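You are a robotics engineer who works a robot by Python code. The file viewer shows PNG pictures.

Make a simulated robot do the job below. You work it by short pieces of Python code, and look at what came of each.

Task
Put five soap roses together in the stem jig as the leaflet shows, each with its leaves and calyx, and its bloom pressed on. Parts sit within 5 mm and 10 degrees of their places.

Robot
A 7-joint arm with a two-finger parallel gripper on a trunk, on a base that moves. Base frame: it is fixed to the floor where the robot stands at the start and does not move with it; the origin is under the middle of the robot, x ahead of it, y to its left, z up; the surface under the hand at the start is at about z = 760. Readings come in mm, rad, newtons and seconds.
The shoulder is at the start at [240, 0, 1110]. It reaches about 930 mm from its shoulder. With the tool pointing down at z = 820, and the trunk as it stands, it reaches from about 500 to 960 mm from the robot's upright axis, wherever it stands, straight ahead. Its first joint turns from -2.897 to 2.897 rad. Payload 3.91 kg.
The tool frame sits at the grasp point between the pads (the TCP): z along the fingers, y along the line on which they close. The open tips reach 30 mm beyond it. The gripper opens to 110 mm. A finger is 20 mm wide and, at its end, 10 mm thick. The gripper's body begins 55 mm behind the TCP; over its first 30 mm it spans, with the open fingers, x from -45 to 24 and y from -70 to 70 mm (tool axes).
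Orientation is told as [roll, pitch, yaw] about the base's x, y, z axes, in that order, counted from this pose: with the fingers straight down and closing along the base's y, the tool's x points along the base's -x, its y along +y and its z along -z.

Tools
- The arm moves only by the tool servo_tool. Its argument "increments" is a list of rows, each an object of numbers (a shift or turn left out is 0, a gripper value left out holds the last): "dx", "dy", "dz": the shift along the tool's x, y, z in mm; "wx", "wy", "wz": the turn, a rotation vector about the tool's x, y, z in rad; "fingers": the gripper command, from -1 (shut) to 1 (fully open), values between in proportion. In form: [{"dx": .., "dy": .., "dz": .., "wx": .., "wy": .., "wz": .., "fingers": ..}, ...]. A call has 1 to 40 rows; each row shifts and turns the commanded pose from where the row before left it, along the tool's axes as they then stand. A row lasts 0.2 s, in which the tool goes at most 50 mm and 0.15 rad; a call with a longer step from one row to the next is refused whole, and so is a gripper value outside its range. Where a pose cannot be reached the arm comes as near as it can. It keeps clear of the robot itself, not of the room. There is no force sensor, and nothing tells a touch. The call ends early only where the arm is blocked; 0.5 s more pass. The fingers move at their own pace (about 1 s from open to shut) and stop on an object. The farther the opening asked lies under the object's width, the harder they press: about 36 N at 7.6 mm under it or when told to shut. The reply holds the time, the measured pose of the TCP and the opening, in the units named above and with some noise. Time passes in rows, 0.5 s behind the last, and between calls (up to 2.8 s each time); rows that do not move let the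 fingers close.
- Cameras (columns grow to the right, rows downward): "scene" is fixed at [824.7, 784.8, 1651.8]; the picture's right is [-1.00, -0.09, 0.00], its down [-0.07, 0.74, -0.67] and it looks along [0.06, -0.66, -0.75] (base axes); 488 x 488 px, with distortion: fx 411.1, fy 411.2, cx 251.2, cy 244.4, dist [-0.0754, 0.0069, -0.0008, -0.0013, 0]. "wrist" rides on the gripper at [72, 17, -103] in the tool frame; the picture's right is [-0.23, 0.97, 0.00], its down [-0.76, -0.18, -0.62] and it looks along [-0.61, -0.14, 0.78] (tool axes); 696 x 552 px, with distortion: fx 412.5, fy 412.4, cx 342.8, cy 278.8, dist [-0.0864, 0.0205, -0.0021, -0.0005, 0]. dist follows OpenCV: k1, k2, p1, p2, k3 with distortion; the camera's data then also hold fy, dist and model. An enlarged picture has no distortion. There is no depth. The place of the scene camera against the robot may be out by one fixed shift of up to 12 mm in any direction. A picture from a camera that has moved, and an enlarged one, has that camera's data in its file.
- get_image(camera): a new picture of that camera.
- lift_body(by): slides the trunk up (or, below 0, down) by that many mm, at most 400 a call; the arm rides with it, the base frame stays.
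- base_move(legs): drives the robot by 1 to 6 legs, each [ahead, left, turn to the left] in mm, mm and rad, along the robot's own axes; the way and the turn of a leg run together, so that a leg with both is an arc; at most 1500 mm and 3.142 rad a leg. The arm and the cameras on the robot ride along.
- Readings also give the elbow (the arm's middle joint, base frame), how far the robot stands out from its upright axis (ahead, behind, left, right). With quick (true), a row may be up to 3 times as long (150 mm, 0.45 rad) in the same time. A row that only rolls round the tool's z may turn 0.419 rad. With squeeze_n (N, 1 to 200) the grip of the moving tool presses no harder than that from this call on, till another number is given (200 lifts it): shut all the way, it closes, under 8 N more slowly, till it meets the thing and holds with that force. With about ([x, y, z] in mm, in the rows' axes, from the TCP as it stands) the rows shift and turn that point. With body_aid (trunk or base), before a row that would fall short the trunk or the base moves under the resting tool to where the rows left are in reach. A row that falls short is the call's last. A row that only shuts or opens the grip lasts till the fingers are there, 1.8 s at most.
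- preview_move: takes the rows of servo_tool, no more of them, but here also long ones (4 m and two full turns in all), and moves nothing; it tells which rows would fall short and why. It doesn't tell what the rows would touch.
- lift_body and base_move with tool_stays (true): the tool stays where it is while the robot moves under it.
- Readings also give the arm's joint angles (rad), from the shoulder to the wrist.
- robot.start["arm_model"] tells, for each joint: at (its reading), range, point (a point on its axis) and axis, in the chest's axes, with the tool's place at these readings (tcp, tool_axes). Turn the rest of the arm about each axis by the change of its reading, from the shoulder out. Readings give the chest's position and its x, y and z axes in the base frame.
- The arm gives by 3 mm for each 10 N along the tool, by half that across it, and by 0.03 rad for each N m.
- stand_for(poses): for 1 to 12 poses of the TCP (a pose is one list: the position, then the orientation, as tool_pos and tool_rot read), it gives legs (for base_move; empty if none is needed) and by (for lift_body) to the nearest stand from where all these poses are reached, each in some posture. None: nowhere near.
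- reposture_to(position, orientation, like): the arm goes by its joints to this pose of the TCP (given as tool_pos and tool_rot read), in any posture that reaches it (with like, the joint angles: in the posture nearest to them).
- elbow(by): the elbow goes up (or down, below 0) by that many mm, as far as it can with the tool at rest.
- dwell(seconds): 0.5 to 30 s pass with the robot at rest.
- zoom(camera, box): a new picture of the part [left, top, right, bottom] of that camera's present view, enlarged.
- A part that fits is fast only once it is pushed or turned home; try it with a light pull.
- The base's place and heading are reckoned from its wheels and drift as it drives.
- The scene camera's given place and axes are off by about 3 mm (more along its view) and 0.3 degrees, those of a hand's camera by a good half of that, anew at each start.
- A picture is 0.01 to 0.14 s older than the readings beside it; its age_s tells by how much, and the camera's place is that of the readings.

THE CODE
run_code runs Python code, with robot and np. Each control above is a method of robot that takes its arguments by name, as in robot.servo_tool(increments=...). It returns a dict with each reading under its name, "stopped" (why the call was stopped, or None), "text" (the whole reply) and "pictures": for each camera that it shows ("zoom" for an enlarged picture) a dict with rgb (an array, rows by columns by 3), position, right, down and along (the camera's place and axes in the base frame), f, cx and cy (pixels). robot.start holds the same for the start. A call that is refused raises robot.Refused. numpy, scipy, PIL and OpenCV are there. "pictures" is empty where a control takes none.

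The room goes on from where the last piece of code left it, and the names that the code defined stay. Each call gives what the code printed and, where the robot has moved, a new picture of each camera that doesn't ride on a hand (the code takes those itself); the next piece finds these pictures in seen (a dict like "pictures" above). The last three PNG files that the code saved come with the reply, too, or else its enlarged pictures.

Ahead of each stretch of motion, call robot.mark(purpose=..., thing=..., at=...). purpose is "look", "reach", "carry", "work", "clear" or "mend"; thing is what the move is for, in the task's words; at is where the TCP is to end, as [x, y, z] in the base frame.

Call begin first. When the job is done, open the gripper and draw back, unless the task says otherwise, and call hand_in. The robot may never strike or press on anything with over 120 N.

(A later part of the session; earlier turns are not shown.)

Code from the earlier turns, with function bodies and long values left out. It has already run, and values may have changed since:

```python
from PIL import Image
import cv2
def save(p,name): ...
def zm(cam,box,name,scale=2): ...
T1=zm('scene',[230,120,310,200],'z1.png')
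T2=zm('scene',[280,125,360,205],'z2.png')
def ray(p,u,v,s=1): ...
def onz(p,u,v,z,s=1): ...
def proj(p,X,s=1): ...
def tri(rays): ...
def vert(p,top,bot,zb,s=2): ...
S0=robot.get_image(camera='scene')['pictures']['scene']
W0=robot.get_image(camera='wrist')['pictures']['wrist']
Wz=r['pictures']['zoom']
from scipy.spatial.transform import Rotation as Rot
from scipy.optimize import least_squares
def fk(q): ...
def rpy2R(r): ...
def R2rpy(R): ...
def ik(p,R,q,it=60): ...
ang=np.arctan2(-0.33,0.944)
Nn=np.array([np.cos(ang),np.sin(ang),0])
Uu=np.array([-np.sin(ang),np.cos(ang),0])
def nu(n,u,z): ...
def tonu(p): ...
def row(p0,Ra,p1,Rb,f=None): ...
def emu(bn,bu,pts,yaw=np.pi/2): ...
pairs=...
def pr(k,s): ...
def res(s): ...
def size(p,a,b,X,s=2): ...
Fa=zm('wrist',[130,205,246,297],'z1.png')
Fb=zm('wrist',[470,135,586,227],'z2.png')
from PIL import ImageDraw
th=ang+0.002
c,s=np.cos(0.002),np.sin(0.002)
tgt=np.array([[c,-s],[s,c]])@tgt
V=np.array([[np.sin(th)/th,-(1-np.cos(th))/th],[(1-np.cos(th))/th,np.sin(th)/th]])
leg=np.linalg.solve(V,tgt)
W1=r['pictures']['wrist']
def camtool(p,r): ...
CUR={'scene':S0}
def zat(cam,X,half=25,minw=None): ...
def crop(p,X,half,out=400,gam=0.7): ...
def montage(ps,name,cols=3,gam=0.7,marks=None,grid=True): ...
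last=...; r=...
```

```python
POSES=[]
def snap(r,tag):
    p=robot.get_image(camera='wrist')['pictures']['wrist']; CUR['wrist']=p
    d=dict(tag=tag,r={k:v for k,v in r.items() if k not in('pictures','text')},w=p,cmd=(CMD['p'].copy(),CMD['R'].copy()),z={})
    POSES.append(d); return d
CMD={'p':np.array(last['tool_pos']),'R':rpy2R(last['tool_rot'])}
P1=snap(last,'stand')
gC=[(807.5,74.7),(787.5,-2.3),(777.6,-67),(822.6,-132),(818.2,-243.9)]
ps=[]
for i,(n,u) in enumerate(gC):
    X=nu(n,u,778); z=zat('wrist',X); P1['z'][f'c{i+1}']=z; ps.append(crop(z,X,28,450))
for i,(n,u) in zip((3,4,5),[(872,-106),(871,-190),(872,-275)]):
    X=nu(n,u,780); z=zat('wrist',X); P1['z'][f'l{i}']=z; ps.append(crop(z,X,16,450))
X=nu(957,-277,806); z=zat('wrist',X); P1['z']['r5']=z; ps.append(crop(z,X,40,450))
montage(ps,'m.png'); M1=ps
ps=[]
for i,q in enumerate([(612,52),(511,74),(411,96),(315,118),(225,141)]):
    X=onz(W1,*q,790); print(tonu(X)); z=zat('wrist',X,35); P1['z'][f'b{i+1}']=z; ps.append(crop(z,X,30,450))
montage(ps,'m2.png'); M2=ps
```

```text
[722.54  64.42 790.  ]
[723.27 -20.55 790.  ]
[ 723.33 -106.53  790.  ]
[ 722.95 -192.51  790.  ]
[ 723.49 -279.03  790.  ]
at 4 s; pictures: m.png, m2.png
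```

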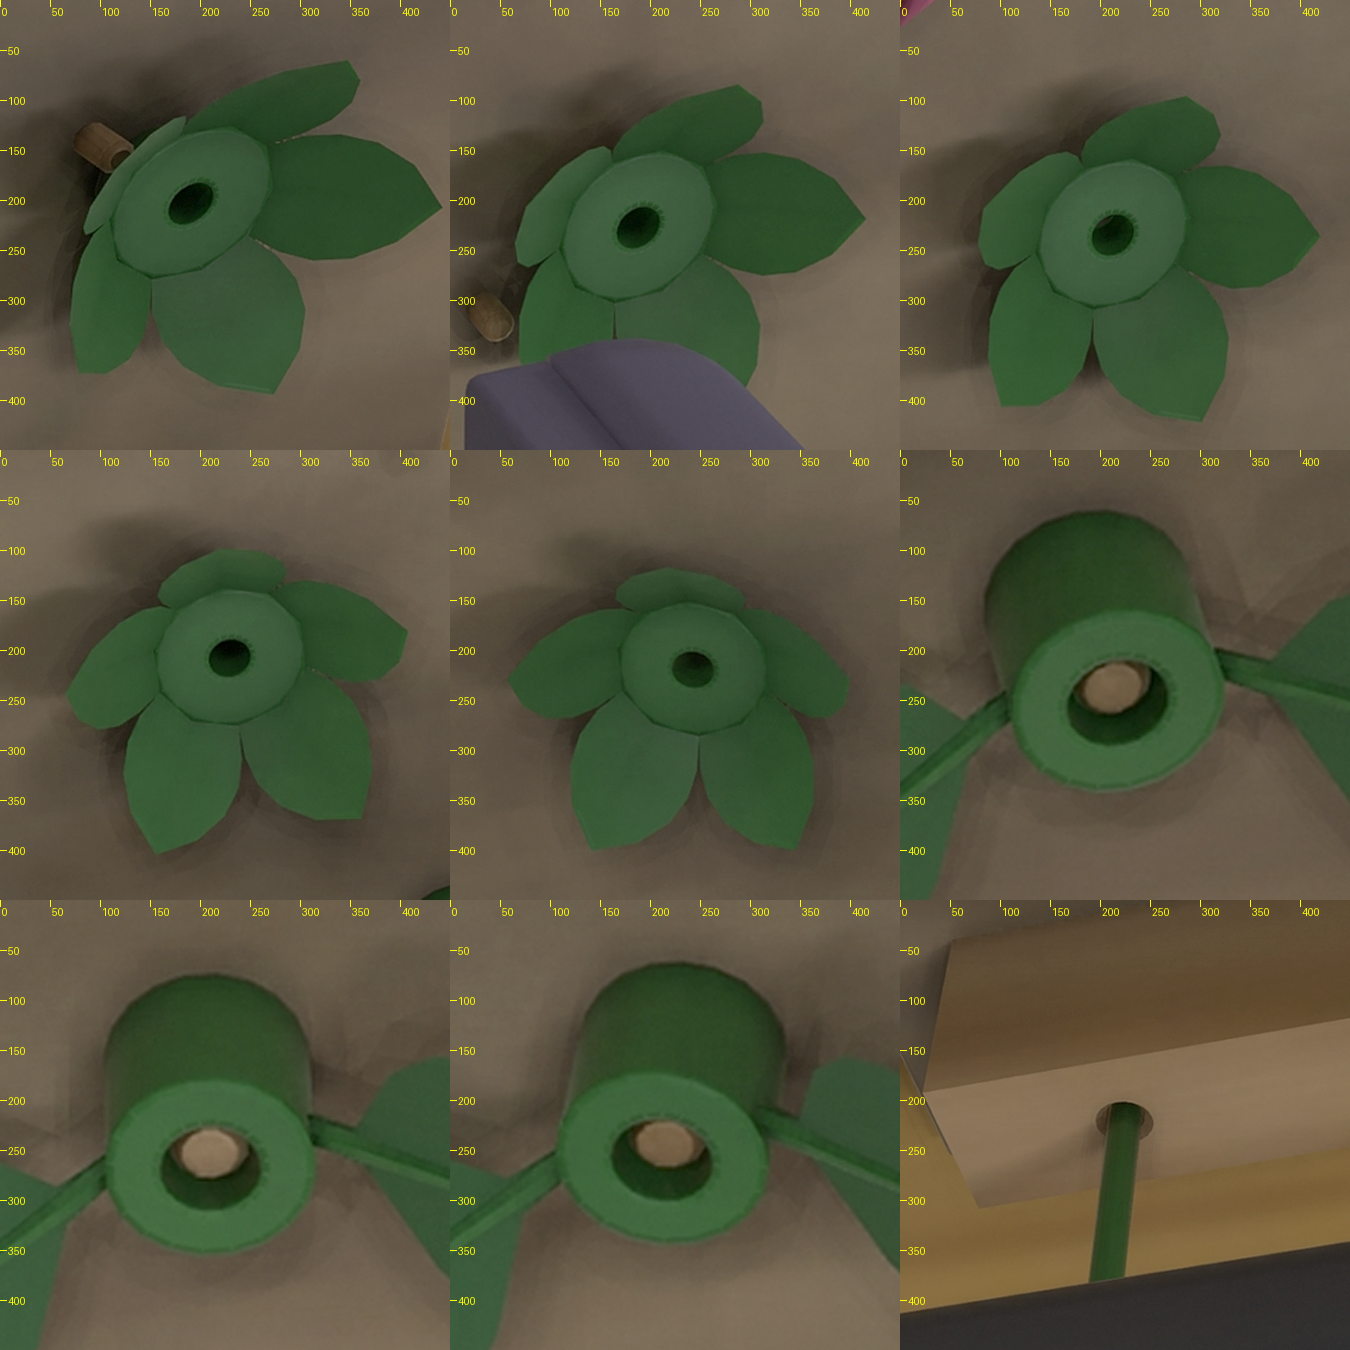

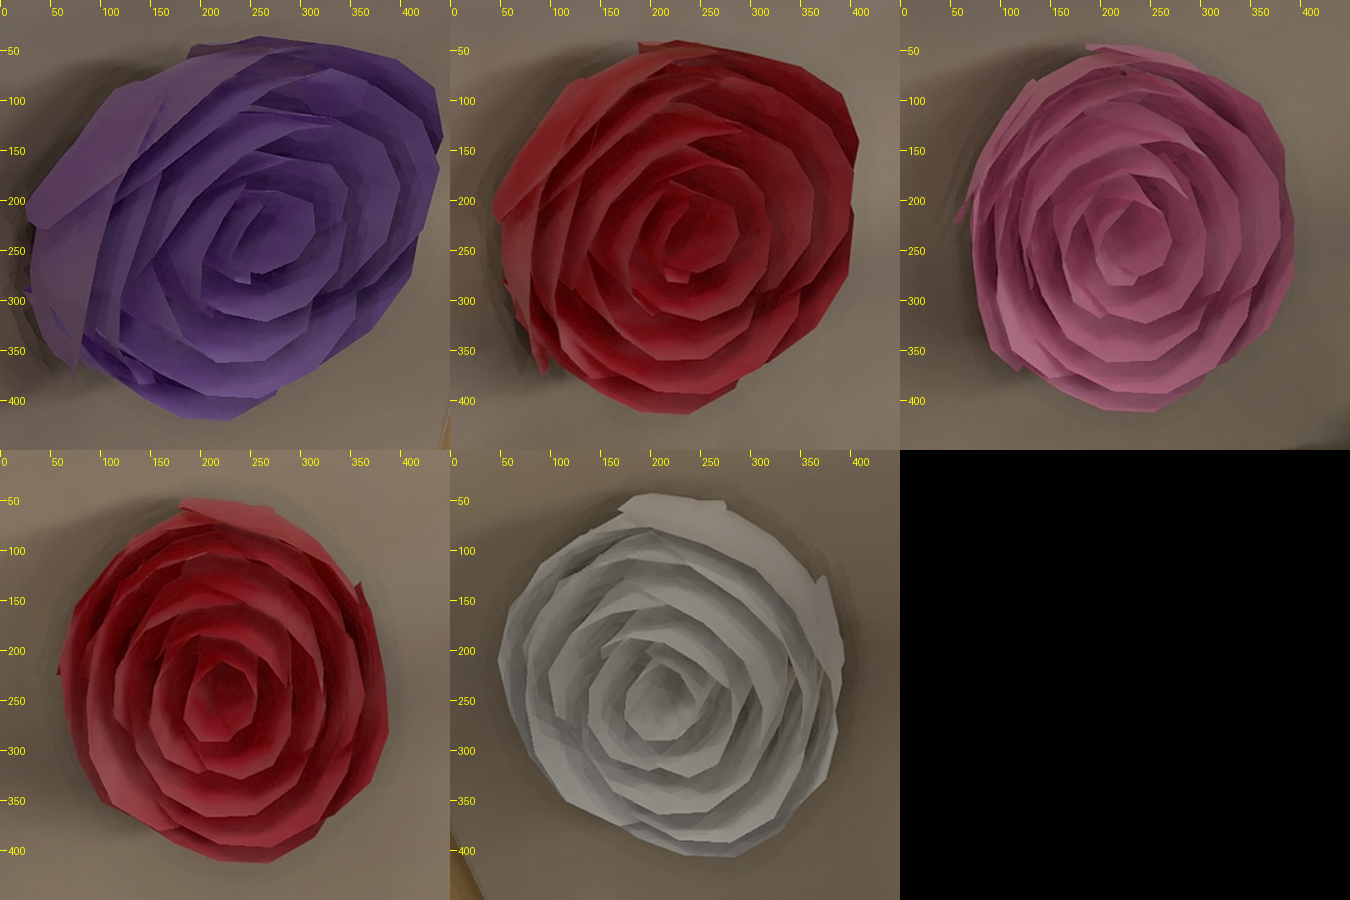

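```python
def Ryaw(a): return rpy2R([0,0,ang+a])
RW=Ryaw(np.pi/2)
def blend(pts,rad):
    pts=[np.asarray(p,float) for p in pts]; out=[pts[0]]
    for i in range(1,len(pts)-1):
        a,b,c=pts[i-1],pts[i],pts[i+1]; rr=rad[i-1] if hasattr(rad,'__len__') else rad
        la,lc=np.linalg.norm(a-b),np.linalg.norm(c-b)
        ra=min(rr,la*(0.999 if i==1 else 0.5)); rc=min(rr,lc*(0.999 if i==len(pts)-2 else 0.5))
        A=b+(a-b)/la*ra; C=b+(c-b)/lc*rc
        for t in np.linspace(0,1,15): out.append((1-t)**2*A+2*t*(1-t)*b+t*t*C)
    out.append(pts[-1]); return np.array(out)
def plan(way,R1=None,w=None,vmax=46,acc=14,rad=40,v0=None,v1=None,turn=(0,1),wat=0.0,slow0=None):
    """poses through the waypoints, in rows; slow0=(length, speed) for a gentle start"""
    p0,Ra=CMD['p'],CMD['R']; R1=Ra if R1 is None else R1
    P=blend([p0]+list(way),rad); S=np.r_[0,np.cumsum(np.linalg.norm(np.diff(P,axis=0),axis=1))]; L=S[-1]
    rv=Rot.from_matrix(Ra.T@R1).as_rotvec(); an=np.linalg.norm(rv)
    if L<1e-6: return [(p0,R1,w)]
    s=np.linspace(0,L,600); vs=np.full_like(s,vmax)
    v0=v0 or acc/2; v1=v1 or acc/2
    if slow0:
        vs=np.minimum(vs,np.sqrt(slow0[1]**2+2*acc*np.maximum(s-slow0[0],0)))
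    vs=np.minimum(vs,np.minimum(np.sqrt(v0**2+2*acc*s),np.sqrt(v1**2+2*acc*(L-s))))
    if an>1e-6: vs=np.minimum(vs,0.14/an*L*(turn[1]-turn[0])/1.0)
    T=np.r_[0,np.cumsum(np.diff(s)/((vs[1:]+vs[:-1])/2))]; n=max(1,int(np.ceil(T[-1])))
    si=np.interp(np.arange(1,n+1)*T[-1]/n,T,s); out=[]
    for x in si:
        p=np.array([np.interp(x,S,P[:,k]) for k in range(3)]); f=np.clip((x/L-turn[0])/(turn[1]-turn[0]),0,1)
        out.append((p,Ra@Rot.from_rotvec(rv*f).as_matrix(),w if x/L>=wat else None))
    return out
def torows(poses):
    rows=[];p,R=CMD['p'],CMD['R']
    for p1,R1,w in poses:
        rows.append(row(p,R,p1,R1,None if w is None else np.clip(w/55-1,-1,1))); p,R=p1,R1
    return rows
def run(poses,check=True,**kw):
    global last
    rows=torows(poses); assert len(rows)<=40,len(rows)
    if check:
        t=robot.preview_move(increments=rows)['text']
        if 'every row is in reach' not in t: print(t); raise RuntimeError('reach')
    r=robot.servo_tool(increments=rows,**kw); last=r
    CMD['p'],CMD['R']=poses[-1][0].copy(),poses[-1][1].copy()
    e=np.array(r['tool_pos'])-CMD['p']; er=Rot.from_matrix(rpy2R(r['tool_rot'])@CMD['R'].T).as_rotvec()
    print(f"t={r['time_s']} rows={len(rows)} cmd",tonu(CMD['p']),'err',tonu(e),'rot err mrad',tonu(er)*1000,'grip',r['grip_width'],'elbow',tonu(np.array(r['elbow'])),'chest z',r['chest position'][2],'q',r['joint angles'],'STOPPED '+str(r['stopped']) if r['stopped'] else '')
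    return r
def mk(purpose,thing,at): robot.mark(purpose=purpose,thing=thing,at=[round(float(v),1) for v in at])
T=nu(957,65,1035); mk('reach','first stem',T)
r=run(plan([T],RW,w=30)); print(r['text'],r['pictures'].keys())
P2=snap(r,'pre s1'); save(P2['w'],'w.png'); print(camtool(P2['w'],r)[0])
```

```text
t=7.5 rows=13 cmd [ 957.   65. 1035.] err [ 3.68 -0.36 -0.4 ] rot err mrad [-2.   2.   1.5] grip 30.0 elbow [ 755.81  362.52 1201.1 ] chest z 1108.9 q [-0.628, 1.815, 1.459, 1.667, 1.314, 1.655, 0.503] 
time_s: 7.5
tool_pos: [928.2, -256.0, 1034.6]
tool_rot: [0.002, 0.002, 1.236]
grip_width: 30.0
joint angles: [-0.628, 1.815, 1.459, 1.667, 1.314, 1.655, 0.503]
elbow: [833.1, 92.8, 1201.1]
joints allow a turn about the tool's z of: [2.443, -3.665]
trunk travel left (down, up): [-625.0, 57.0]
robot x, y, heading: [261.7, 105.3, -0.335]
stands out: [802.0, 340.0, 340.0, 340.0]
chest position: [395.4, 58.4, 1108.9]
chest axes: [[0.9437, -0.3309, 0.0], [0.3309, 0.9437, 0.0001], [0.0, -0.0001, 1.0]] dict_keys([])
[  73.15   17.82 -104.42]
at 7 s; pictures: scene, w.png
```

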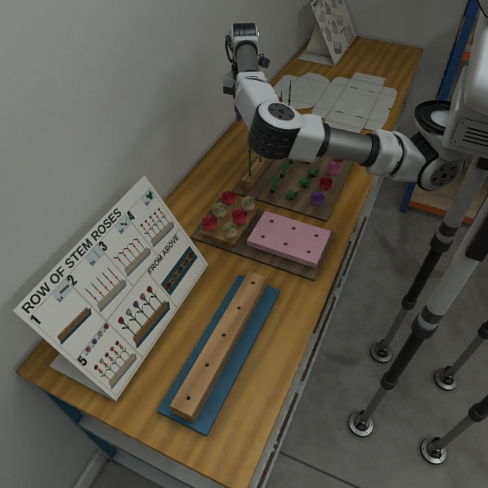

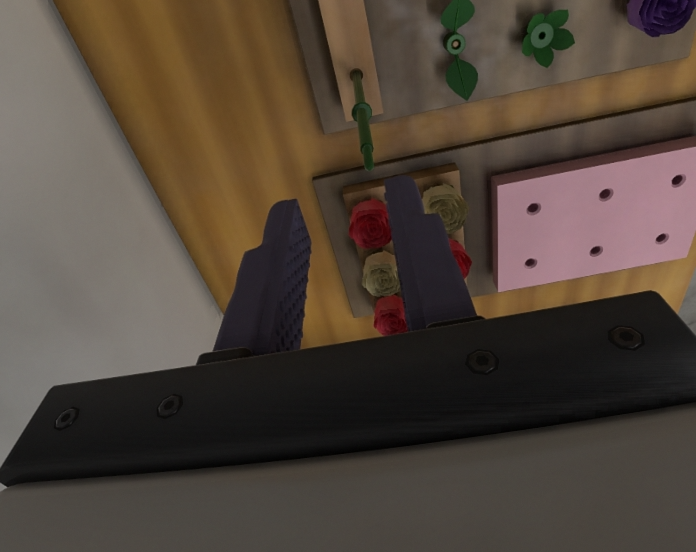

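```python
def fkb(r):
    p,R,_,_=fk(np.array(r['joint angles'])); A=np.array(r['chest axes']).T
    return np.array(r['chest position'])+A@p, A@R
print(tonu(fkb(last)[0]),tonu(np.array(last['tool_pos'])))
W=P2['w']
za=zat('wrist',onz(W,364,130,930),10); P2['z']['s1']=za
Image.fromarray((255*(za['rgb']/255.)**0.7).astype(np.uint8)).resize((1392,1098),Image.LANCZOS).save('z1.png')
zb=robot.zoom(camera='wrist',box=[270,150,430,277])['pictures']['zoom']; P2['z']['f']=zb
Image.fromarray((255*(zb['rgb']/255.)**0.6).astype(np.uint8)).resize((1392,2*zb['rgb'].shape[0]),Image.LANCZOS).save('z2.png')
ps=[]
for k,X,h in [('l1',onz(W,456,43,780),16),('c1',onz(W,542,36,778),28),('r1',onz(W,357,74,806),16)]:
    z=zat('wrist',X); P2['z'][k]=z; ps.append(crop(z,X,h,450)); print(k,tonu(X))
montage(ps,'m.png'); M3=ps
```

```text
[ 959.74   64.78 1034.06] [ 960.68   64.64 1034.6 ]
l1 [867.58  60.66 780.  ]
c1 [799.6   69.66 778.  ]
r1 [947.68  60.98 806.  ]
at 7 s; pictures: z1.png, z2.png, m.png
```

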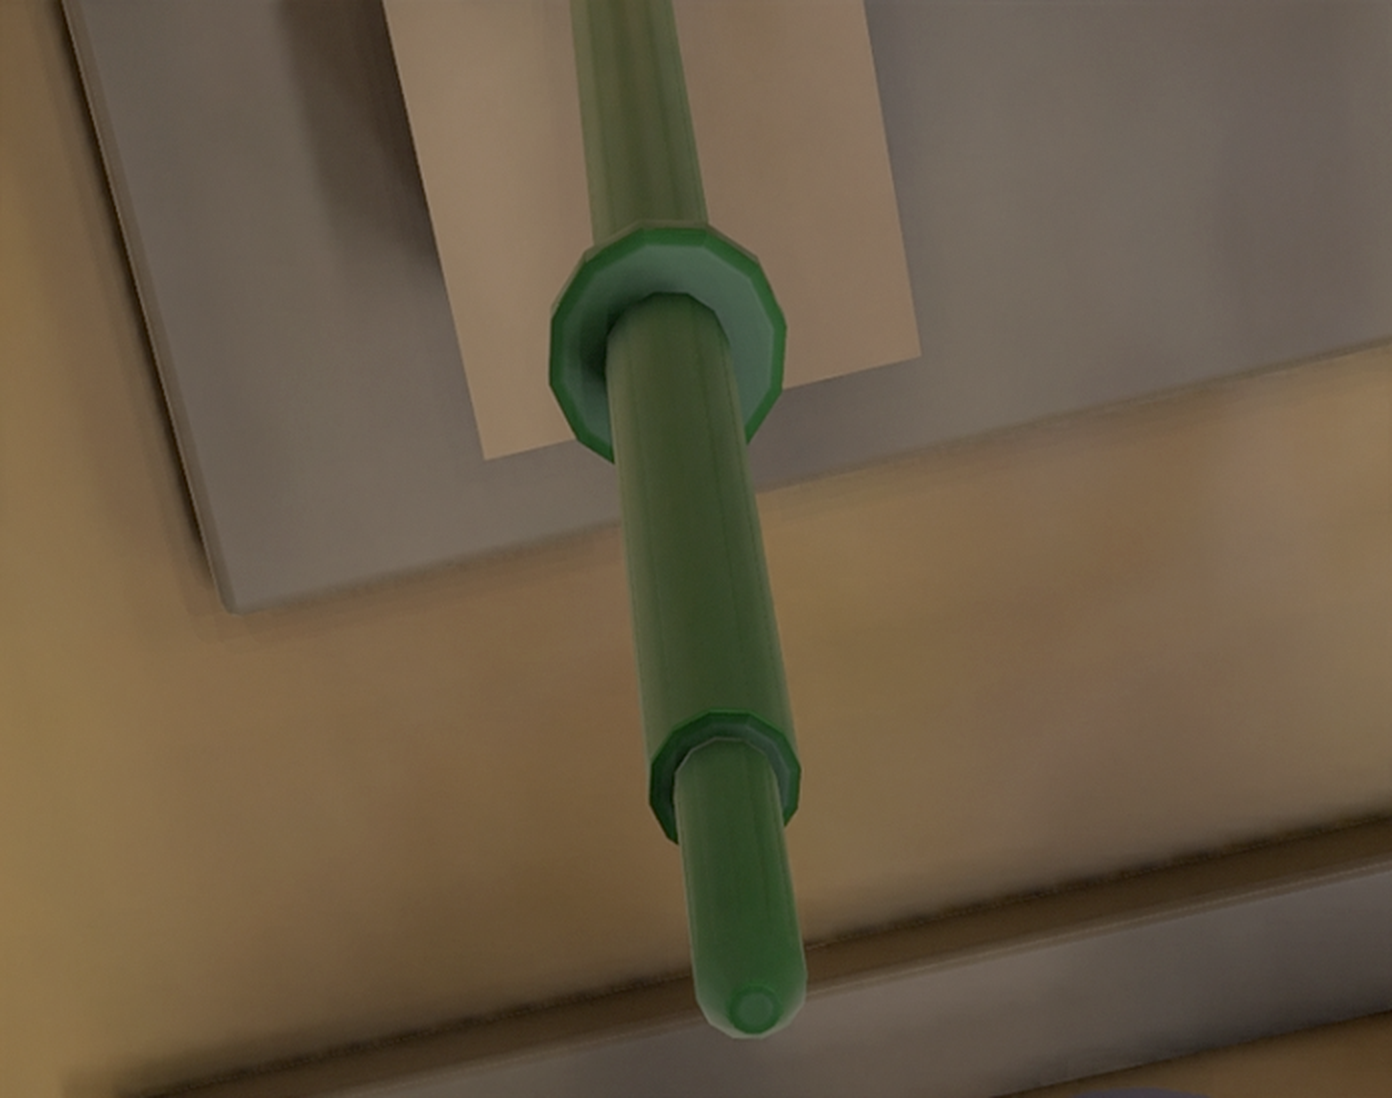

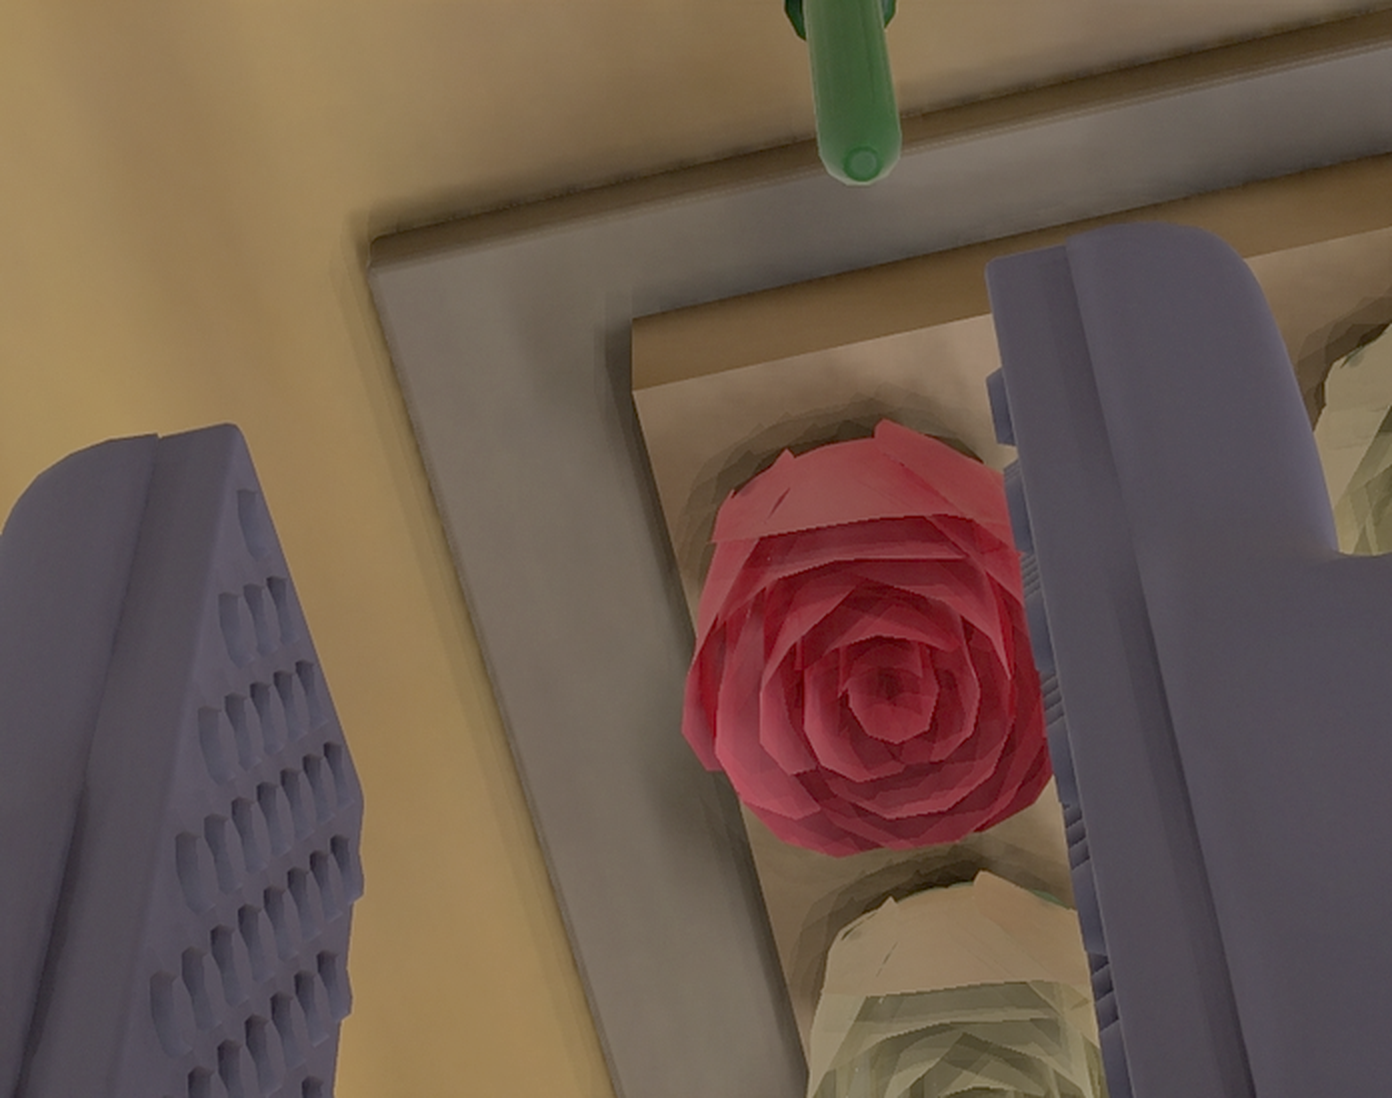

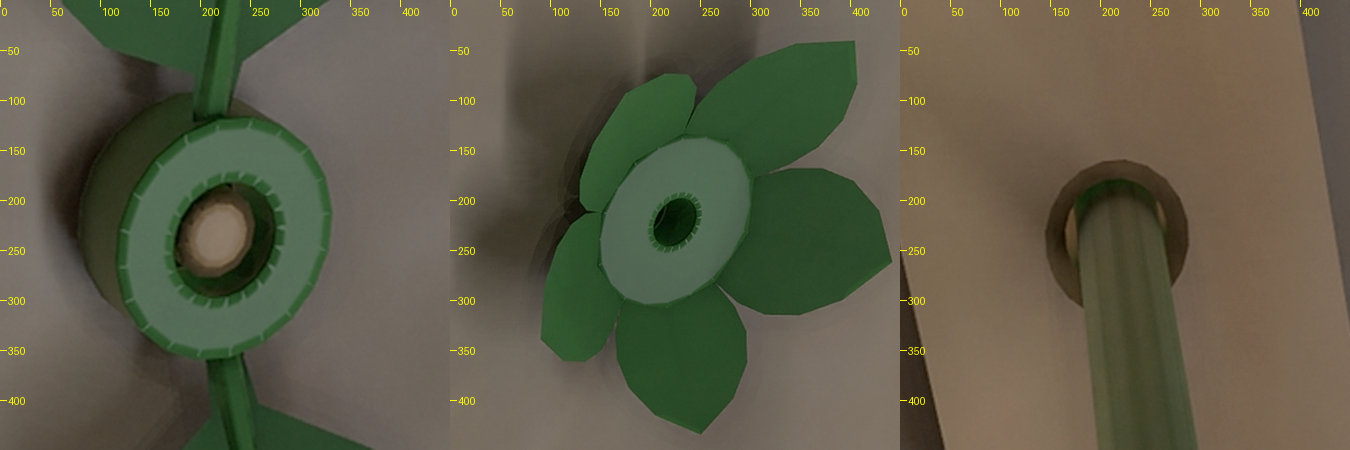

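```python
def nrm(p,u,v,s=1):
    o,d=ray(p,u,v,s); c=np.linalg.solve(np.array([p['right'],p['down'],p['along']]).T,d); return c[:2]/c[2]
def orth(M):
    U_,_,Vt=np.linalg.svd(M); return U_@Vt
def camR(p): return orth(np.array([p['right'],p['down'],p['along']]).T)
P0=dict(tag='start',r={k:v for k,v in robot.start.items() if k not in('pictures','text')},w=W0,cmd=None,z={},old=True)
if POSES[0]['tag']!='start': POSES.insert(0,P0)
C0=np.array([72.4,17.0,-103.5]); RC0=orth(np.mean([camtool(P['w'],P['r'])[1] for P in POSES],axis=0))
OBS=[]   # (pose index or 'S', feature, normalised xy)
def idx(P): return [i for i,Q in enumerate(POSES) if Q is P][0]
def ob(P,k,p,u,v,s=1): OBS.append(('S' if P is None else idx(P),k,nrm(p,u,v,s)))
for k,(a,b) in pairs.items():
    if k in('c3t3','c3t4','l4tipB','l3bot','peg5bot','peg4bot'): continue
    ob(P0,k,a[0],a[1],a[2],2); ob(None,k,b[0],b[1],b[2],2)
for k,p,q in zip(['c1','c2','c3','c4','c5','l3','l4','l5','r5'],M1,[(190,203),(188,227),(212,234),(229,207),(242,219),(217,249),(210,265),(212,257),(225,222)]): ob(P1,k,p,*q)
ob(P1,'c3t1',M1[2],101,406); ob(P1,'c3t2',M1[2],302,421)
for k,p,q in zip(['l1','c1','r1'],M3,[(225,238),(225,222),(217,236)]): ob(P2,k,p,*q)
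ob(P0,'l5',Wz,303,868,2); ob(None,'l5',T2,330,126,2); ob(None,'l1',T1,516,835,2); ob(None,'l2',T1,633,654,2)
for i,q in enumerate([(241,679),(369,503),(487,341),(597,189),(700,47)]): ob(None,f'r{i+1}',T1,*q,2)
ob(P2,'s1tip',za,755,1008,2); ob(P2,'s1sh',za,725,786,2); ob(P2,'s1col',za,668,348,2)
ob(None,'s1tip',T1,241.5,113,2); ob(None,'s1sh',T1,241.5,188,2); ob(None,'s1col',T1,242,380,2)
ob(P2,'rackA',za,484,460,2); ob(P2,'rackB',za,920,355,2); ob(None,'rackA',T1,140,734,2); ob(None,'rackB',T1,244,763,2)
ob(P2,'blkA',zb,634,391,2)
OBS.pop()
FING=[(110,-1,1,nrm(Fa,787,197,2)),(110,-1,-1,nrm(Fa,1039.3,672,2)),(110,1,1,nrm(Fb,353,274.6,2)),(110,1,-1,nrm(Fb,348,840.5,2)),(30,-1,1,nrm(zb,236,421.5,2)),(30,-1,-1,nrm(zb,364,802,2)),(30,1,1,nrm(zb,984.6,260,2))]
def ex(w): return Rot.from_rotvec(w).as_matrix()
def meas_tool(P):
    """tool pose from the tool reading and the camera's given place"""
    r=P['r']; Ra=rpy2R(r['tool_rot']); Rb=camR(P['w'])@RC0.T; R=orth(Ra+Rb)
    return (np.array(r['tool_pos'])+P['w']['position']-R@C0)/2,R
BA={}
def bundle(verbose=True,extra=None):
    used=sorted({o[0] for o in OBS if o[0]!='S'})
    cnt={}
    for o in OBS: cnt.setdefault(o[1],set()).add(o[0])
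    keys=[k for k in cnt if len(cnt[k])>=2]; obs=[o for o in OBS if o[1] in keys]
    MT={i:meas_tool(POSES[i]) for i in used}; RS=camR(S0)
    def unpack(x):
        c=C0+x[0:3]; Rc=RC0@ex(x[3:6]/1000); cams={'S':(S0['position']+x[6:9],ex(x[9:12]/1000)@RS)}; tools={}
        Rd=ex(np.array([0,0,x[14]/1000])); td=np.array([x[12],x[13],0])
        for j,i in enumerate(used):
            y=x[18+6*j:24+6*j]; p=MT[i][0]+y[:3]; R=ex(y[3:]/1000)@MT[i][1]
            if POSES[i].get('old'): p=Rd@p+td; R=Rd@R
            tools[i]=(p,R); cams[i]=(p+R@c,R@Rc)
        return c,Rc,cams,tools,dict(zip(keys,x[18+6*len(used):].reshape(-1,3)))
    x0=np.zeros(18+6*len(used)+3*len(keys)); _,_,cams,_,_=unpack(x0)
    for j,k in enumerate(keys):
        rr=[]
        for o in obs:
            if o[1]==k: d=cams[o[0]][1]@np.r_[o[2],1]; rr.append((cams[o[0]][0],d/np.linalg.norm(d)))
        x0[18+6*len(used)+3*j:][:3]=tri(rr)[0]
    def f(x):
        c,Rc,cams,tools,pts=unpack(x); out=[]
        for i,k,xy in obs:
            q=cams[i][1].T@(pts[k]-cams[i][0]); out+=list((q[:2]/q[2]-xy)*q[2]/(0.25 if i=='S' else 0.15))
        for w,sy,sx,xy in FING:
            q=Rc.T@(np.array([sx*(10+x[15]),sy*(w/2+0.7+x[16]),30+x[17]])-c); out+=list((q[:2]/q[2]-xy)*q[2]/0.08)
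        out+=list(x[0:3]/1.5)+list(x[3:6]/3)+list(x[6:9]/12)+list(x[9:12]/8)+[x[12]/8,x[13]/8,x[14]/10,x[15]/0.3,x[16]/0.5,x[17]/0.4]
        for j in range(len(used)): y=x[18+6*j:24+6*j]; out+=list(y[:3]/0.7)+list(y[3:]/1.0)
        if extra: out+=extra(pts)
        return np.array(out)
    s=least_squares(f,x0,loss='soft_l1',f_scale=2.5); c,Rc,cams,tools,pts=unpack(s.x)
    BA.update(c=c,Rc=Rc,cams=cams,tools=tools,pts=pts,x=s.x)
    if verbose:
        print('cam',c,s.x[3:6],'scene',s.x[6:12],'drift',s.x[12:15],'finger',s.x[15:18],'cost',s.cost,len(s.fun)-len(s.x))
        for j,i in enumerate(used): print(POSES[i]['tag'],tonu(s.x[18+6*j:21+6*j]),tonu(s.x[21+6*j:24+6*j]))
        e=s.fun[:2*len(obs)].reshape(-1,2); print('worst',[(obs[j][0],obs[j][1],e[j].round(1).tolist()) for j in np.argsort(-np.abs(e).max(1))[:4]],'fing',s.fun[2*len(obs):2*len(obs)+2*len(FING)])
def level(pts):
    out=[]
    for g in (['c1','c2','c3','c4','c5'],['l1','l2','l3','l4','l5'],['r1','r2','r3','r4','r5','rackA','rackB'],['j1','j2','j3','j4','j5']):
        z=[pts[k][2] for k in g if k in pts]
        if len(z)>1: out+=list((np.array(z)-np.mean(z))/0.15)
    return out
bundle(extra=level)
for k,v in BA['pts'].items(): print(k,tonu(v))
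```

```text
cam [  73.55   15.9  -103.24] [-0.47  1.33  0.74] scene [ -9.56  -6.59 -12.71  -2.8   -0.94  -0.59] drift [-3.68 -1.54  2.99] finger [-0.28  0.13 -0.03] cost 20.87854288536653 72
start [-0.02 -0.02  0.11] [ 0.3  -0.02  0.06]
stand [ 0.02 -0.16 -0.18] [ 0.18 -0.02 -0.65]
pre s1 [0.02 0.21 0.1 ] [0.   0.17 0.41]
worst [('S', 'l3', [0.9, 1.6]), ('S', 'c3t1', [-1.4, -1.5]), (1, 'l4', [0.3, 1.4]), ('S', 'r1', [1.2, -0.8])] fing [ 0.01  0.39 -0.39  0.55 -0.25 -0.7  -0.26  0.53  0.34 -0.1   0.05 -0.84  0.49  0.06]
c3 [776.22 -69.3  779.92]
c3t1 [788.79 -86.58 793.95]
c3t2 [796.39 -62.64 794.15]
c2 [784.55  -7.88 779.91]
c2t1 [797.96 -24.47 793.81]
c2t2 [804.62  -0.28 793.92]
c1 [801.54  68.46 779.93]
c4 [ 817.6  -131.47  779.98]
c5 [ 815.19 -240.92  779.95]
peg5top [ 795.71 -275.41  777.07]
peg4top [ 795.58 -191.52  777.32]
l3 [ 869.68 -107.55  784.01]
l4 [ 869.96 -191.33  784.01]
l4tipA [ 870.99 -227.75  809.93]
l5 [ 870.02 -275.14  783.98]
r5 [ 950.03 -275.04  810.1 ]
l1 [869.73  60.28 784.04]
r1 [949.5   60.37 809.99]
s1tip [949.14  60.3  980.48]
s1sh [949.18  60.28 959.76]
s1col [949.17  60.26 904.23]
rackA [964.39  92.38 810.03]
rackB [934.55  92.22 810.11]
at 7 s; pictures: none, as the robot has not moved
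```

```python
def truepose(P):
    i=idx(P)
    return BA['tools'][i] if i in BA['tools'] else meas_tool(P)
ERR={'p':np.zeros(3),'R':np.eye(3)}
def seterr(P,pose=None):
    p,R=pose or truepose(P); ERR['p']=p-P['cmd'][0]; ERR['R']=R@P['cmd'][1].T
    print('true-cmd',tonu(ERR['p']),tonu(Rot.from_matrix(ERR['R']).as_rotvec())*1000)
def cp(p): return np.asarray(p,float)-ERR['p']
def cR(R): return ERR['R'].T@R
seterr(P2)
s1=BA['pts']['s1sh']; T=np.r_[s1[:2],945]
mk('reach','first stem',T)
r=run(plan([cp(np.r_[s1[:2],1005]),cp(T)],cR(RW),w=24,rad=20,vmax=35,turn=(0,0.5)))
P3=snap(r,'at s1'); save(P3['w'],'w.png'); print(camtool(P3['w'],r)[0],tonu(meas_tool(P3)[0]),tonu(fkb(r)[0]))
def cal(p,pose):
    """picture with the calibrated camera at the given tool pose"""
    q=dict(p); q['position']=pose[0]+pose[1]@BA['c']; M=pose[1]@BA['Rc']; q['right'],q['down'],q['along']=M.T; return q
def calS(p):
    q=dict(p); q['position']=BA['cams']['S'][0]; q['right'],q['down'],q['along']=BA['cams']['S'][1].T; return q
CUR['scene']=S0
ps=[];ms=[]
for k,h in [('s1tip',7),('s1sh',8),('s1col',10),('r1',12),('l1',14),('c1',14)]:
    X=BA['pts'][k]
    try:
        z=zat('wrist',X); P3['z'][k]=z; ps.append(crop(cal(z,meas_tool(P3)),X,h,450)); ms.append([(225,225)])
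    except Exception as e: print(k,e)
montage(ps,'m.png',marks=ms); M4=ps
```

```text
true-cmd [ 3.29 -0.53  0.16] [-2.09  2.39  1.88]
t=8.9 rows=5 cmd [945.89  60.81 944.84] err [-1.77 -0.91 -0.74] rot err mrad [-1.08  5.39 -3.61] grip 24.0 elbow [ 761.61  370.48 1159.3 ] chest z 1109.0 q [-0.646, 1.709, 1.585, 1.78, 1.436, 1.531, 0.447] 
[  71.98   14.36 -102.93] [945.49  60.02 943.75] [944.29  61.28 942.59]
at 9 s; pictures: scene, w.png, m.png
```

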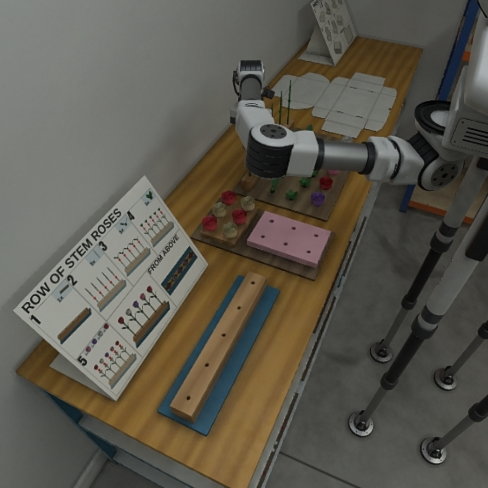

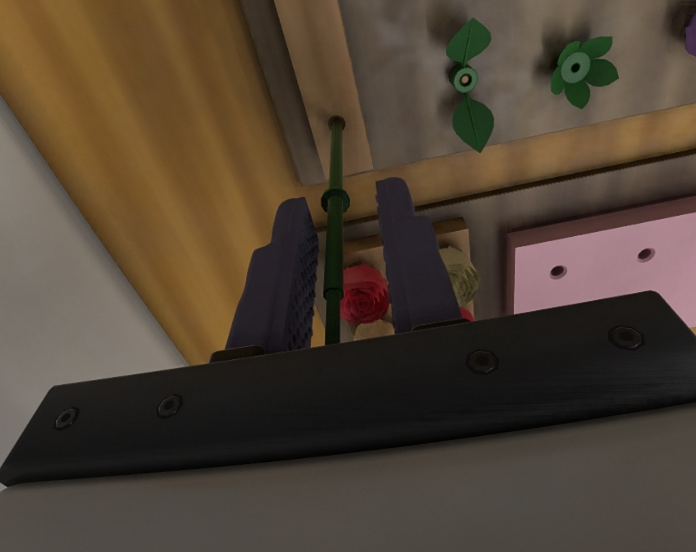

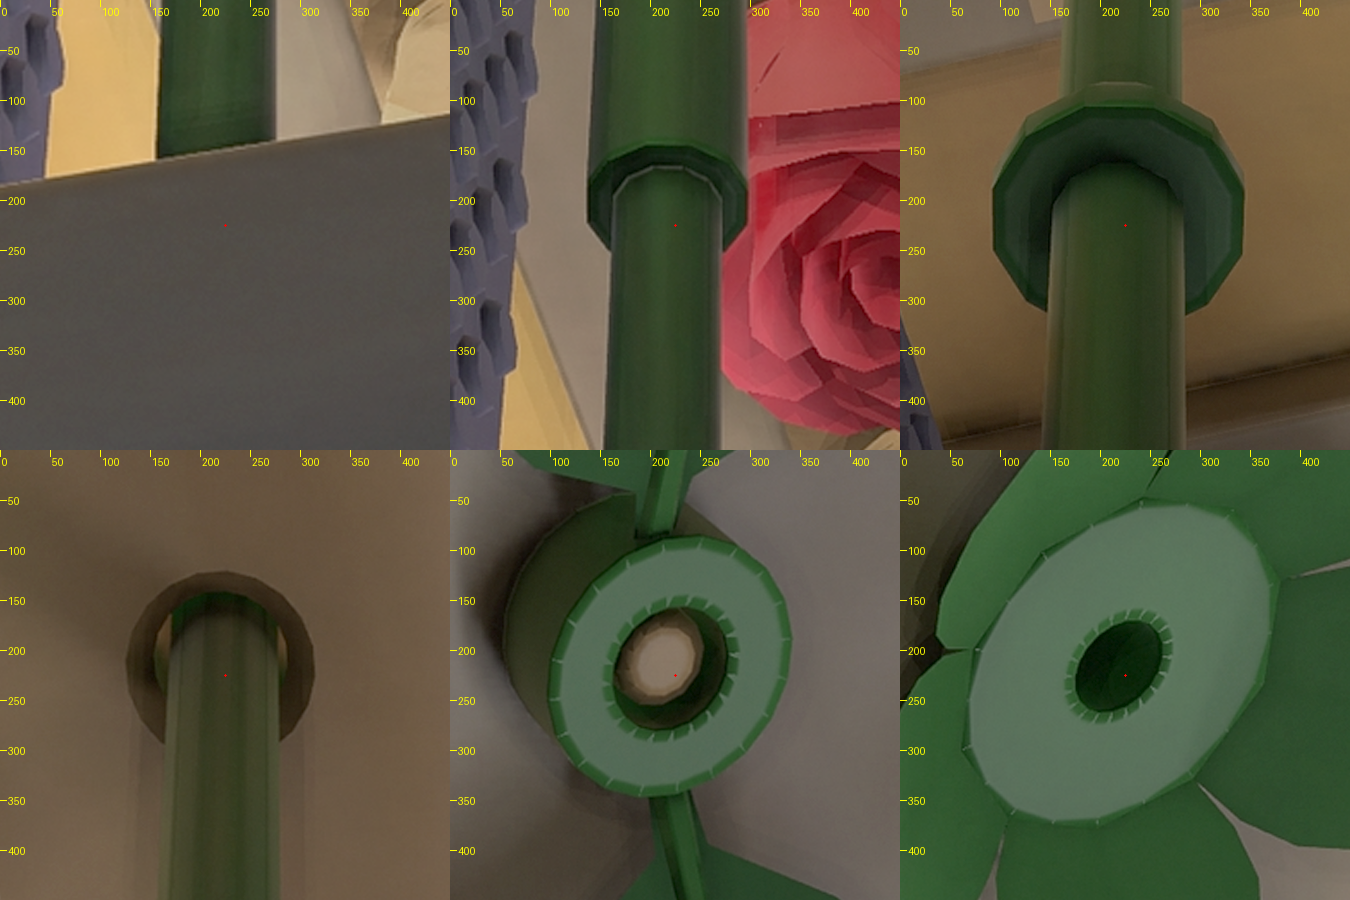

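```python
from scipy import ndimage as ndi
from scipy.optimize import minimize
def projN(p,X):
    M=np.array([p['right'],p['down'],p['along']]).T; c=np.linalg.solve(M,(X.reshape(-1,3)-p['position']).T); x,y=c[0]/c[2],c[1]/c[2]
    if p.get('dist') is not None:
        k1,k2,p1,p2,k3=p['dist']; r2=x*x+y*y; f=1+k1*r2+k2*r2*r2
        x,y=x*f+2*p1*x*y+p2*(r2+2*x*x), y*f+p1*(r2+2*y*y)+2*p2*x*y
    return (p['f']*x+p['cx']).reshape(X.shape[:-1]),(p.get('fy',p['f'])*y+p['cy']).reshape(X.shape[:-1])
def rect(p,X,half,N=400,A=None,B=None):
    """picture laid on the level plane through X: right = -n, down = +u"""
    A=-Nn if A is None else A; B=Uu if B is None else B
    g=(np.arange(N)-N/2)*2*half/N; G=X+g[None,:,None]*A+g[:,None,None]*B
    u,v=projN(p,G); return cv2.remap(p['rgb'],u.astype(np.float32),v.astype(np.float32),cv2.INTER_CUBIC)
def fitc(p,X,radii,search=3,half=None,N=400,arc=None,dr=0.25,sig=0.12):
    half=half or max(radii)+search+1.5; im=rect(p,X,half,N); k=N/(2*half)
    f=(im/255.)**0.6; gx=ndi.gaussian_filter(f,(sig*k,sig*k,0),order=(0,1,0)); gy=ndi.gaussian_filter(f,(sig*k,sig*k,0),order=(1,0,0))
    a=np.radians(np.arange(0,360,4) if arc is None else np.arange(arc[0],arc[1]+1,3)); ca,sa=np.cos(a),np.sin(a)
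    g0=np.percentile(np.sqrt((gx**2+gy**2).sum(2)),92)
    def score(cx,cy,r):
        x=(N/2+k*(np.asarray(cx)[...,None]+r*ca)).astype(np.float32); y=(N/2+k*(np.asarray(cy)[...,None]+r*sa)).astype(np.float32)
        x=x.reshape(-1,len(a)); y=y.reshape(-1,len(a))
        GX=np.stack([ndi.map_coordinates(gx[...,c],[y,x],order=1) for c in range(3)],-1); GY=np.stack([ndi.map_coordinates(gy[...,c],[y,x],order=1) for c in range(3)],-1)
        rad=np.sqrt(((GX*ca[:,None]+GY*sa[:,None])**2).sum(-1)); tan=np.sqrt(((-GX*sa[:,None]+GY*ca[:,None])**2).sum(-1))
        return np.sqrt(np.maximum(rad-tan,0)/g0).mean(1)
    g=np.arange(-search,search+.01,0.15); CX,CY=np.meshgrid(g,g)
    best=None
    for d in (-dr*0.6,0,dr*0.6):
        s=sum(score(CX.ravel(),CY.ravel(),r+d) for r in radii); j=s.argmax()
        if best is None or s[j]>best[0]: best=(s[j],CX.ravel()[j],CY.ravel()[j],d)
    def obj(x): return -sum(score(x[0],x[1],r+np.clip(x[2+i],-dr,dr))[0] for i,r in enumerate(radii))
    x0=np.r_[best[1:3],[best[3]]*len(radii)]
    o=minimize(obj,x0,method='Nelder-Mead',options=dict(initial_simplex=np.vstack([x0,x0+0.08*np.eye(len(x0))]),xatol=0.005,fatol=1e-4))
    cx,cy=o.x[:2]; rr=[r+np.clip(o.x[2+i],-dr,dr) for i,r in enumerate(radii)]
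    vis=Image.fromarray((255*(im/255.)**0.65).astype(np.uint8)); d=ImageDraw.Draw(vis)
    for r in rr:
        for t in np.radians(np.arange(0,360,12)):
            x,y=N/2+k*(cx+r*np.cos(t)),N/2+k*(cy+r*np.sin(t)); d.rectangle([x-.5,y-.5,x+.5,y+.5],fill='red')
    d.line([N/2-6,N/2,N/2+6,N/2],fill='cyan'); d.line([N/2,N/2-6,N/2,N/2+6],fill='cyan')
    return X-cx*Nn+cy*Uu,np.array(rr),-o.fun/len(radii),vis
def sheet(ims,name,cols=3):
    w,h=ims[0].size; im=Image.new('RGB',(w*min(cols,len(ims)),h*((len(ims)+cols-1)//cols)))
    for i,t in enumerate(ims): im.paste(t,((i%cols)*w,(i//cols)*h))
    im.save(name)
KIND={'sh':dict(radii=[2.9],arc=(160,380)),'col':dict(radii=[5.4],arc=(140,400)),'r':dict(radii=[5.3],arc=(140,400)),'l':dict(radii=[7.3,3.5],dr=0.3),'c':dict(radii=[8.8,2.5],dr=0.35),'j':dict(radii=[5.45]),'tip':dict(radii=[0.55],sig=0.05,dr=0.15)}
def kind(k):
    for s in ('sh','col','tip'):
        if k.endswith(s): return KIND[s]
    return KIND[k[0]]
VIS=[]
def meas(P,k,X,z=None,search=3,add=True,kd=None,pose=None,quiet=False,**kw):
    if P is None: q=calS(z if z is not None else zat('scene',X-(BA['cams']['S'][0]-S0['position']),minw=60))
    else:
        if z is None: z=zat('wrist',X); P['z'][k]=z
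        q=cal(z,pose or truepose(P))
    a=dict(kd or kind(k)); a.update(kw)
    Y,rr,sc,vis=fitc(q,X,search=search,**a); ImageDraw.Draw(vis).text((4,4),f"{k} {P['tag'] if P else 'scene'} {sc:.2f}",fill='yellow'); VIS.append(vis)
    if add:
        i='S' if P is None else idx(P); OBS[:]=[o for o in OBS if not(o[0]==i and o[1]==k)]
        c=np.array([q['right'],q['down'],q['along']])@(Y-q['position']); OBS.append((i,k,c[:2]/c[2]))
    if not quiet: print(k,tonu(Y),'d',tonu(Y-X)[:2],'r',rr,'score %.2f'%sc)
    return Y
def show(name='m.png',cols=3):
    sheet(VIS,name,cols); VIS.clear()
for k in ('s1sh','s1col','r1','l1','c1'): meas(P3,k,BA['pts'][k],P3['z'][k],search=2)
for k in ('s1tip','s1sh','s1col'): meas(P2,k,BA['pts'][k],za,search=1)
for k in ('r1','l1','c1'): meas(P2,k,BA['pts'][k],P2['z'][k],search=1)
show(cols=4)
bundle(extra=level)
for k in ('s1tip','s1sh','s1col','r1','l1','c1'): print(k,tonu(BA['pts'][k]))
print(tonu(truepose(P3)[0])); seterr(P3)
```

```text
s1sh [949.24  59.38 959.76] d [ 0.06 -0.9 ] r [2.89] score 1.09
s1col [949.44  59.99 904.23] d [ 0.27 -0.27] r [5.65] score 1.49
r1 [949.68  60.   809.99] d [ 0.19 -0.37] r [5.05] score 1.68
l1 [870.02  59.86 784.04] d [ 0.29 -0.43] r [7.39 3.56] score 1.12
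c1 [802.01  67.85 779.93] d [ 0.47 -0.61] r [8.78 2.55] score 1.52
s1tip [949.13  60.55 980.48] d [-0.    0.25] r [0.7] score 0.95
s1sh [949.19  60.26 959.76] d [ 0.01 -0.03] r [2.92] score 1.46
s1col [949.23  60.4  904.23] d [0.07 0.14] r [5.65] score 1.42
r1 [949.49  60.49 809.99] d [-0.    0.12] r [5.05] score 1.59
l1 [869.71  60.4  784.04] d [-0.02  0.12] r [7.39 3.56] score 1.07
c1 [801.67  68.46 779.93] d [ 0.13 -0.  ] r [8.79 2.56] score 1.46
cam [  73.51   15.97 -103.23] [-0.38  0.89  0.64] scene [ -9.53  -5.79 -13.09  -3.18  -0.99  -0.55] drift [-3.88 -1.61  2.97] finger [-0.29  0.12 -0.03] cost 20.519857121180713 82
start [-0.02 -0.02  0.05] [0.29 0.02 0.06]
stand [ 0.02 -0.28 -0.24] [ 0.07  0.01 -0.61]
pre s1 [0.11 0.09 0.02] [-0.08  0.16  0.47]
at s1 [-0.07  0.24  0.2 ] [ 0.13  0.02 -0.15]
worst [('S', 'l3', [1.0, 1.5]), ('S', 'c3t1', [-1.4, -1.5]), (1, 'l4', [0.3, 1.4]), ('S', 'r5', [-1.1, -0.7])] fing [ 0.04  0.39 -0.35  0.52 -0.23 -0.71 -0.18  0.54  0.29 -0.09  0.04 -0.85  0.39  0.08]
s1tip [949.22  60.49 980.25]
s1sh [949.31  60.23 959.31]
s1col [949.38  60.37 903.99]
r1 [949.7   60.44 809.56]
l1 [869.87  60.3  783.59]
c1 [801.66  68.36 779.44]
[945.41  60.26 943.95]
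true-cmd [-0.48 -0.56 -0.89] [-2.62  5.13 -4.72]
at 9 s; pictures: m.png
```

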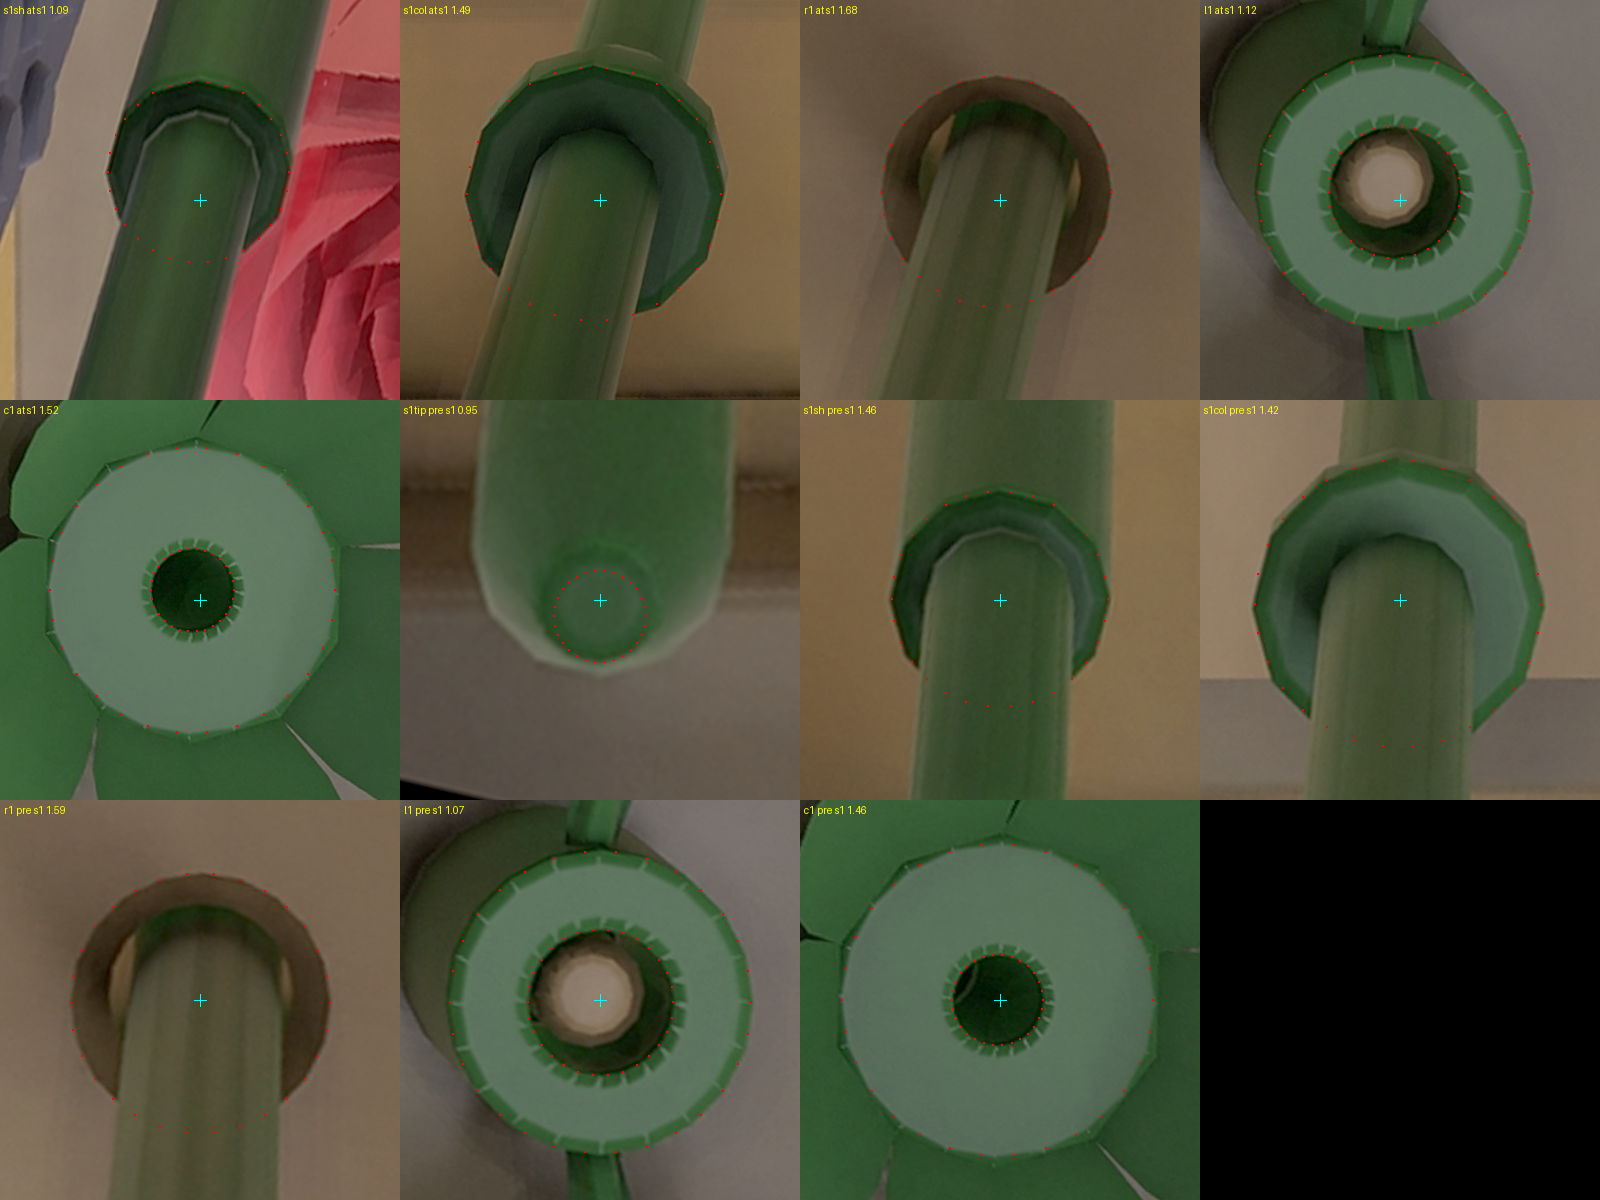

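```python
KIND['col']['radii']=[5.7]; KIND['r']['radii']=[5.05]; KIND['l']['radii']=[7.4,3.55]; KIND['c']['radii']=[8.8,2.55]; KIND['tip']=dict(radii=[0.8],sig=0.05,dr=0.12)
s1=(BA['pts']['s1sh']+BA['pts']['s1col'])/2; T=np.r_[s1[:2],944.5]
r=run([(cp(T),cR(RW),14)])
P4=snap(r,'at s1 b'); print(camtool(P4['w'],r)[0],tonu(meas_tool(P4)[0]),tonu(fkb(r)[0]))
for k in ('s1sh','s1col','r1','l1','c1'): meas(P4,k,BA['pts'][k],search=2.5)
show(); bundle(extra=level,verbose=False); print(tonu(truepose(P4)[0])); seterr(P4)
def intool(P,X): p,R=truepose(P); return R.T@(X-p)
print([intool(P4,BA['pts'][k]) for k in ('s1sh','s1col','r1')])
```

```text
t=9.8 rows=1 cmd [949.83  60.86 945.39] err [ 0.06 -1.69 -0.89] rot err mrad [ 2.39 -0.85 -2.23] grip 14.1 elbow [ 764.53  369.7  1160.5 ] chest z 1108.9 q [-0.639, 1.712, 1.587, 1.766, 1.442, 1.529, 0.442] 
[  71.16   16.85 -104.56] [949.93  59.74 945.  ] [949.51  60.95 943.31]
s1sh [949.23  60.57 959.31] d [-0.08  0.34] r [2.92] score 1.01
s1col [949.36  60.86 903.99] d [-0.03  0.49] r [5.67] score 1.37
r1 [949.63  60.85 809.56] d [-0.08  0.41] r [5.04] score 1.76
l1 [869.74  60.76 783.59] d [-0.13  0.47] r [7.41 3.57] score 1.14
c1 [801.54  68.82 779.44] d [-0.12  0.46] r [8.81 2.56] score 1.58
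[949.98  59.46 944.96]
true-cmd [ 0.15 -1.4  -0.42] [ 1.33 -0.65 -2.02]
[array([ -0.92,   0.6 , -14.33]), array([-0.87,  0.84, 40.93]), array([ -0.56,   1.1 , 135.36])]
at 10 s; pictures: scene, m.png
```

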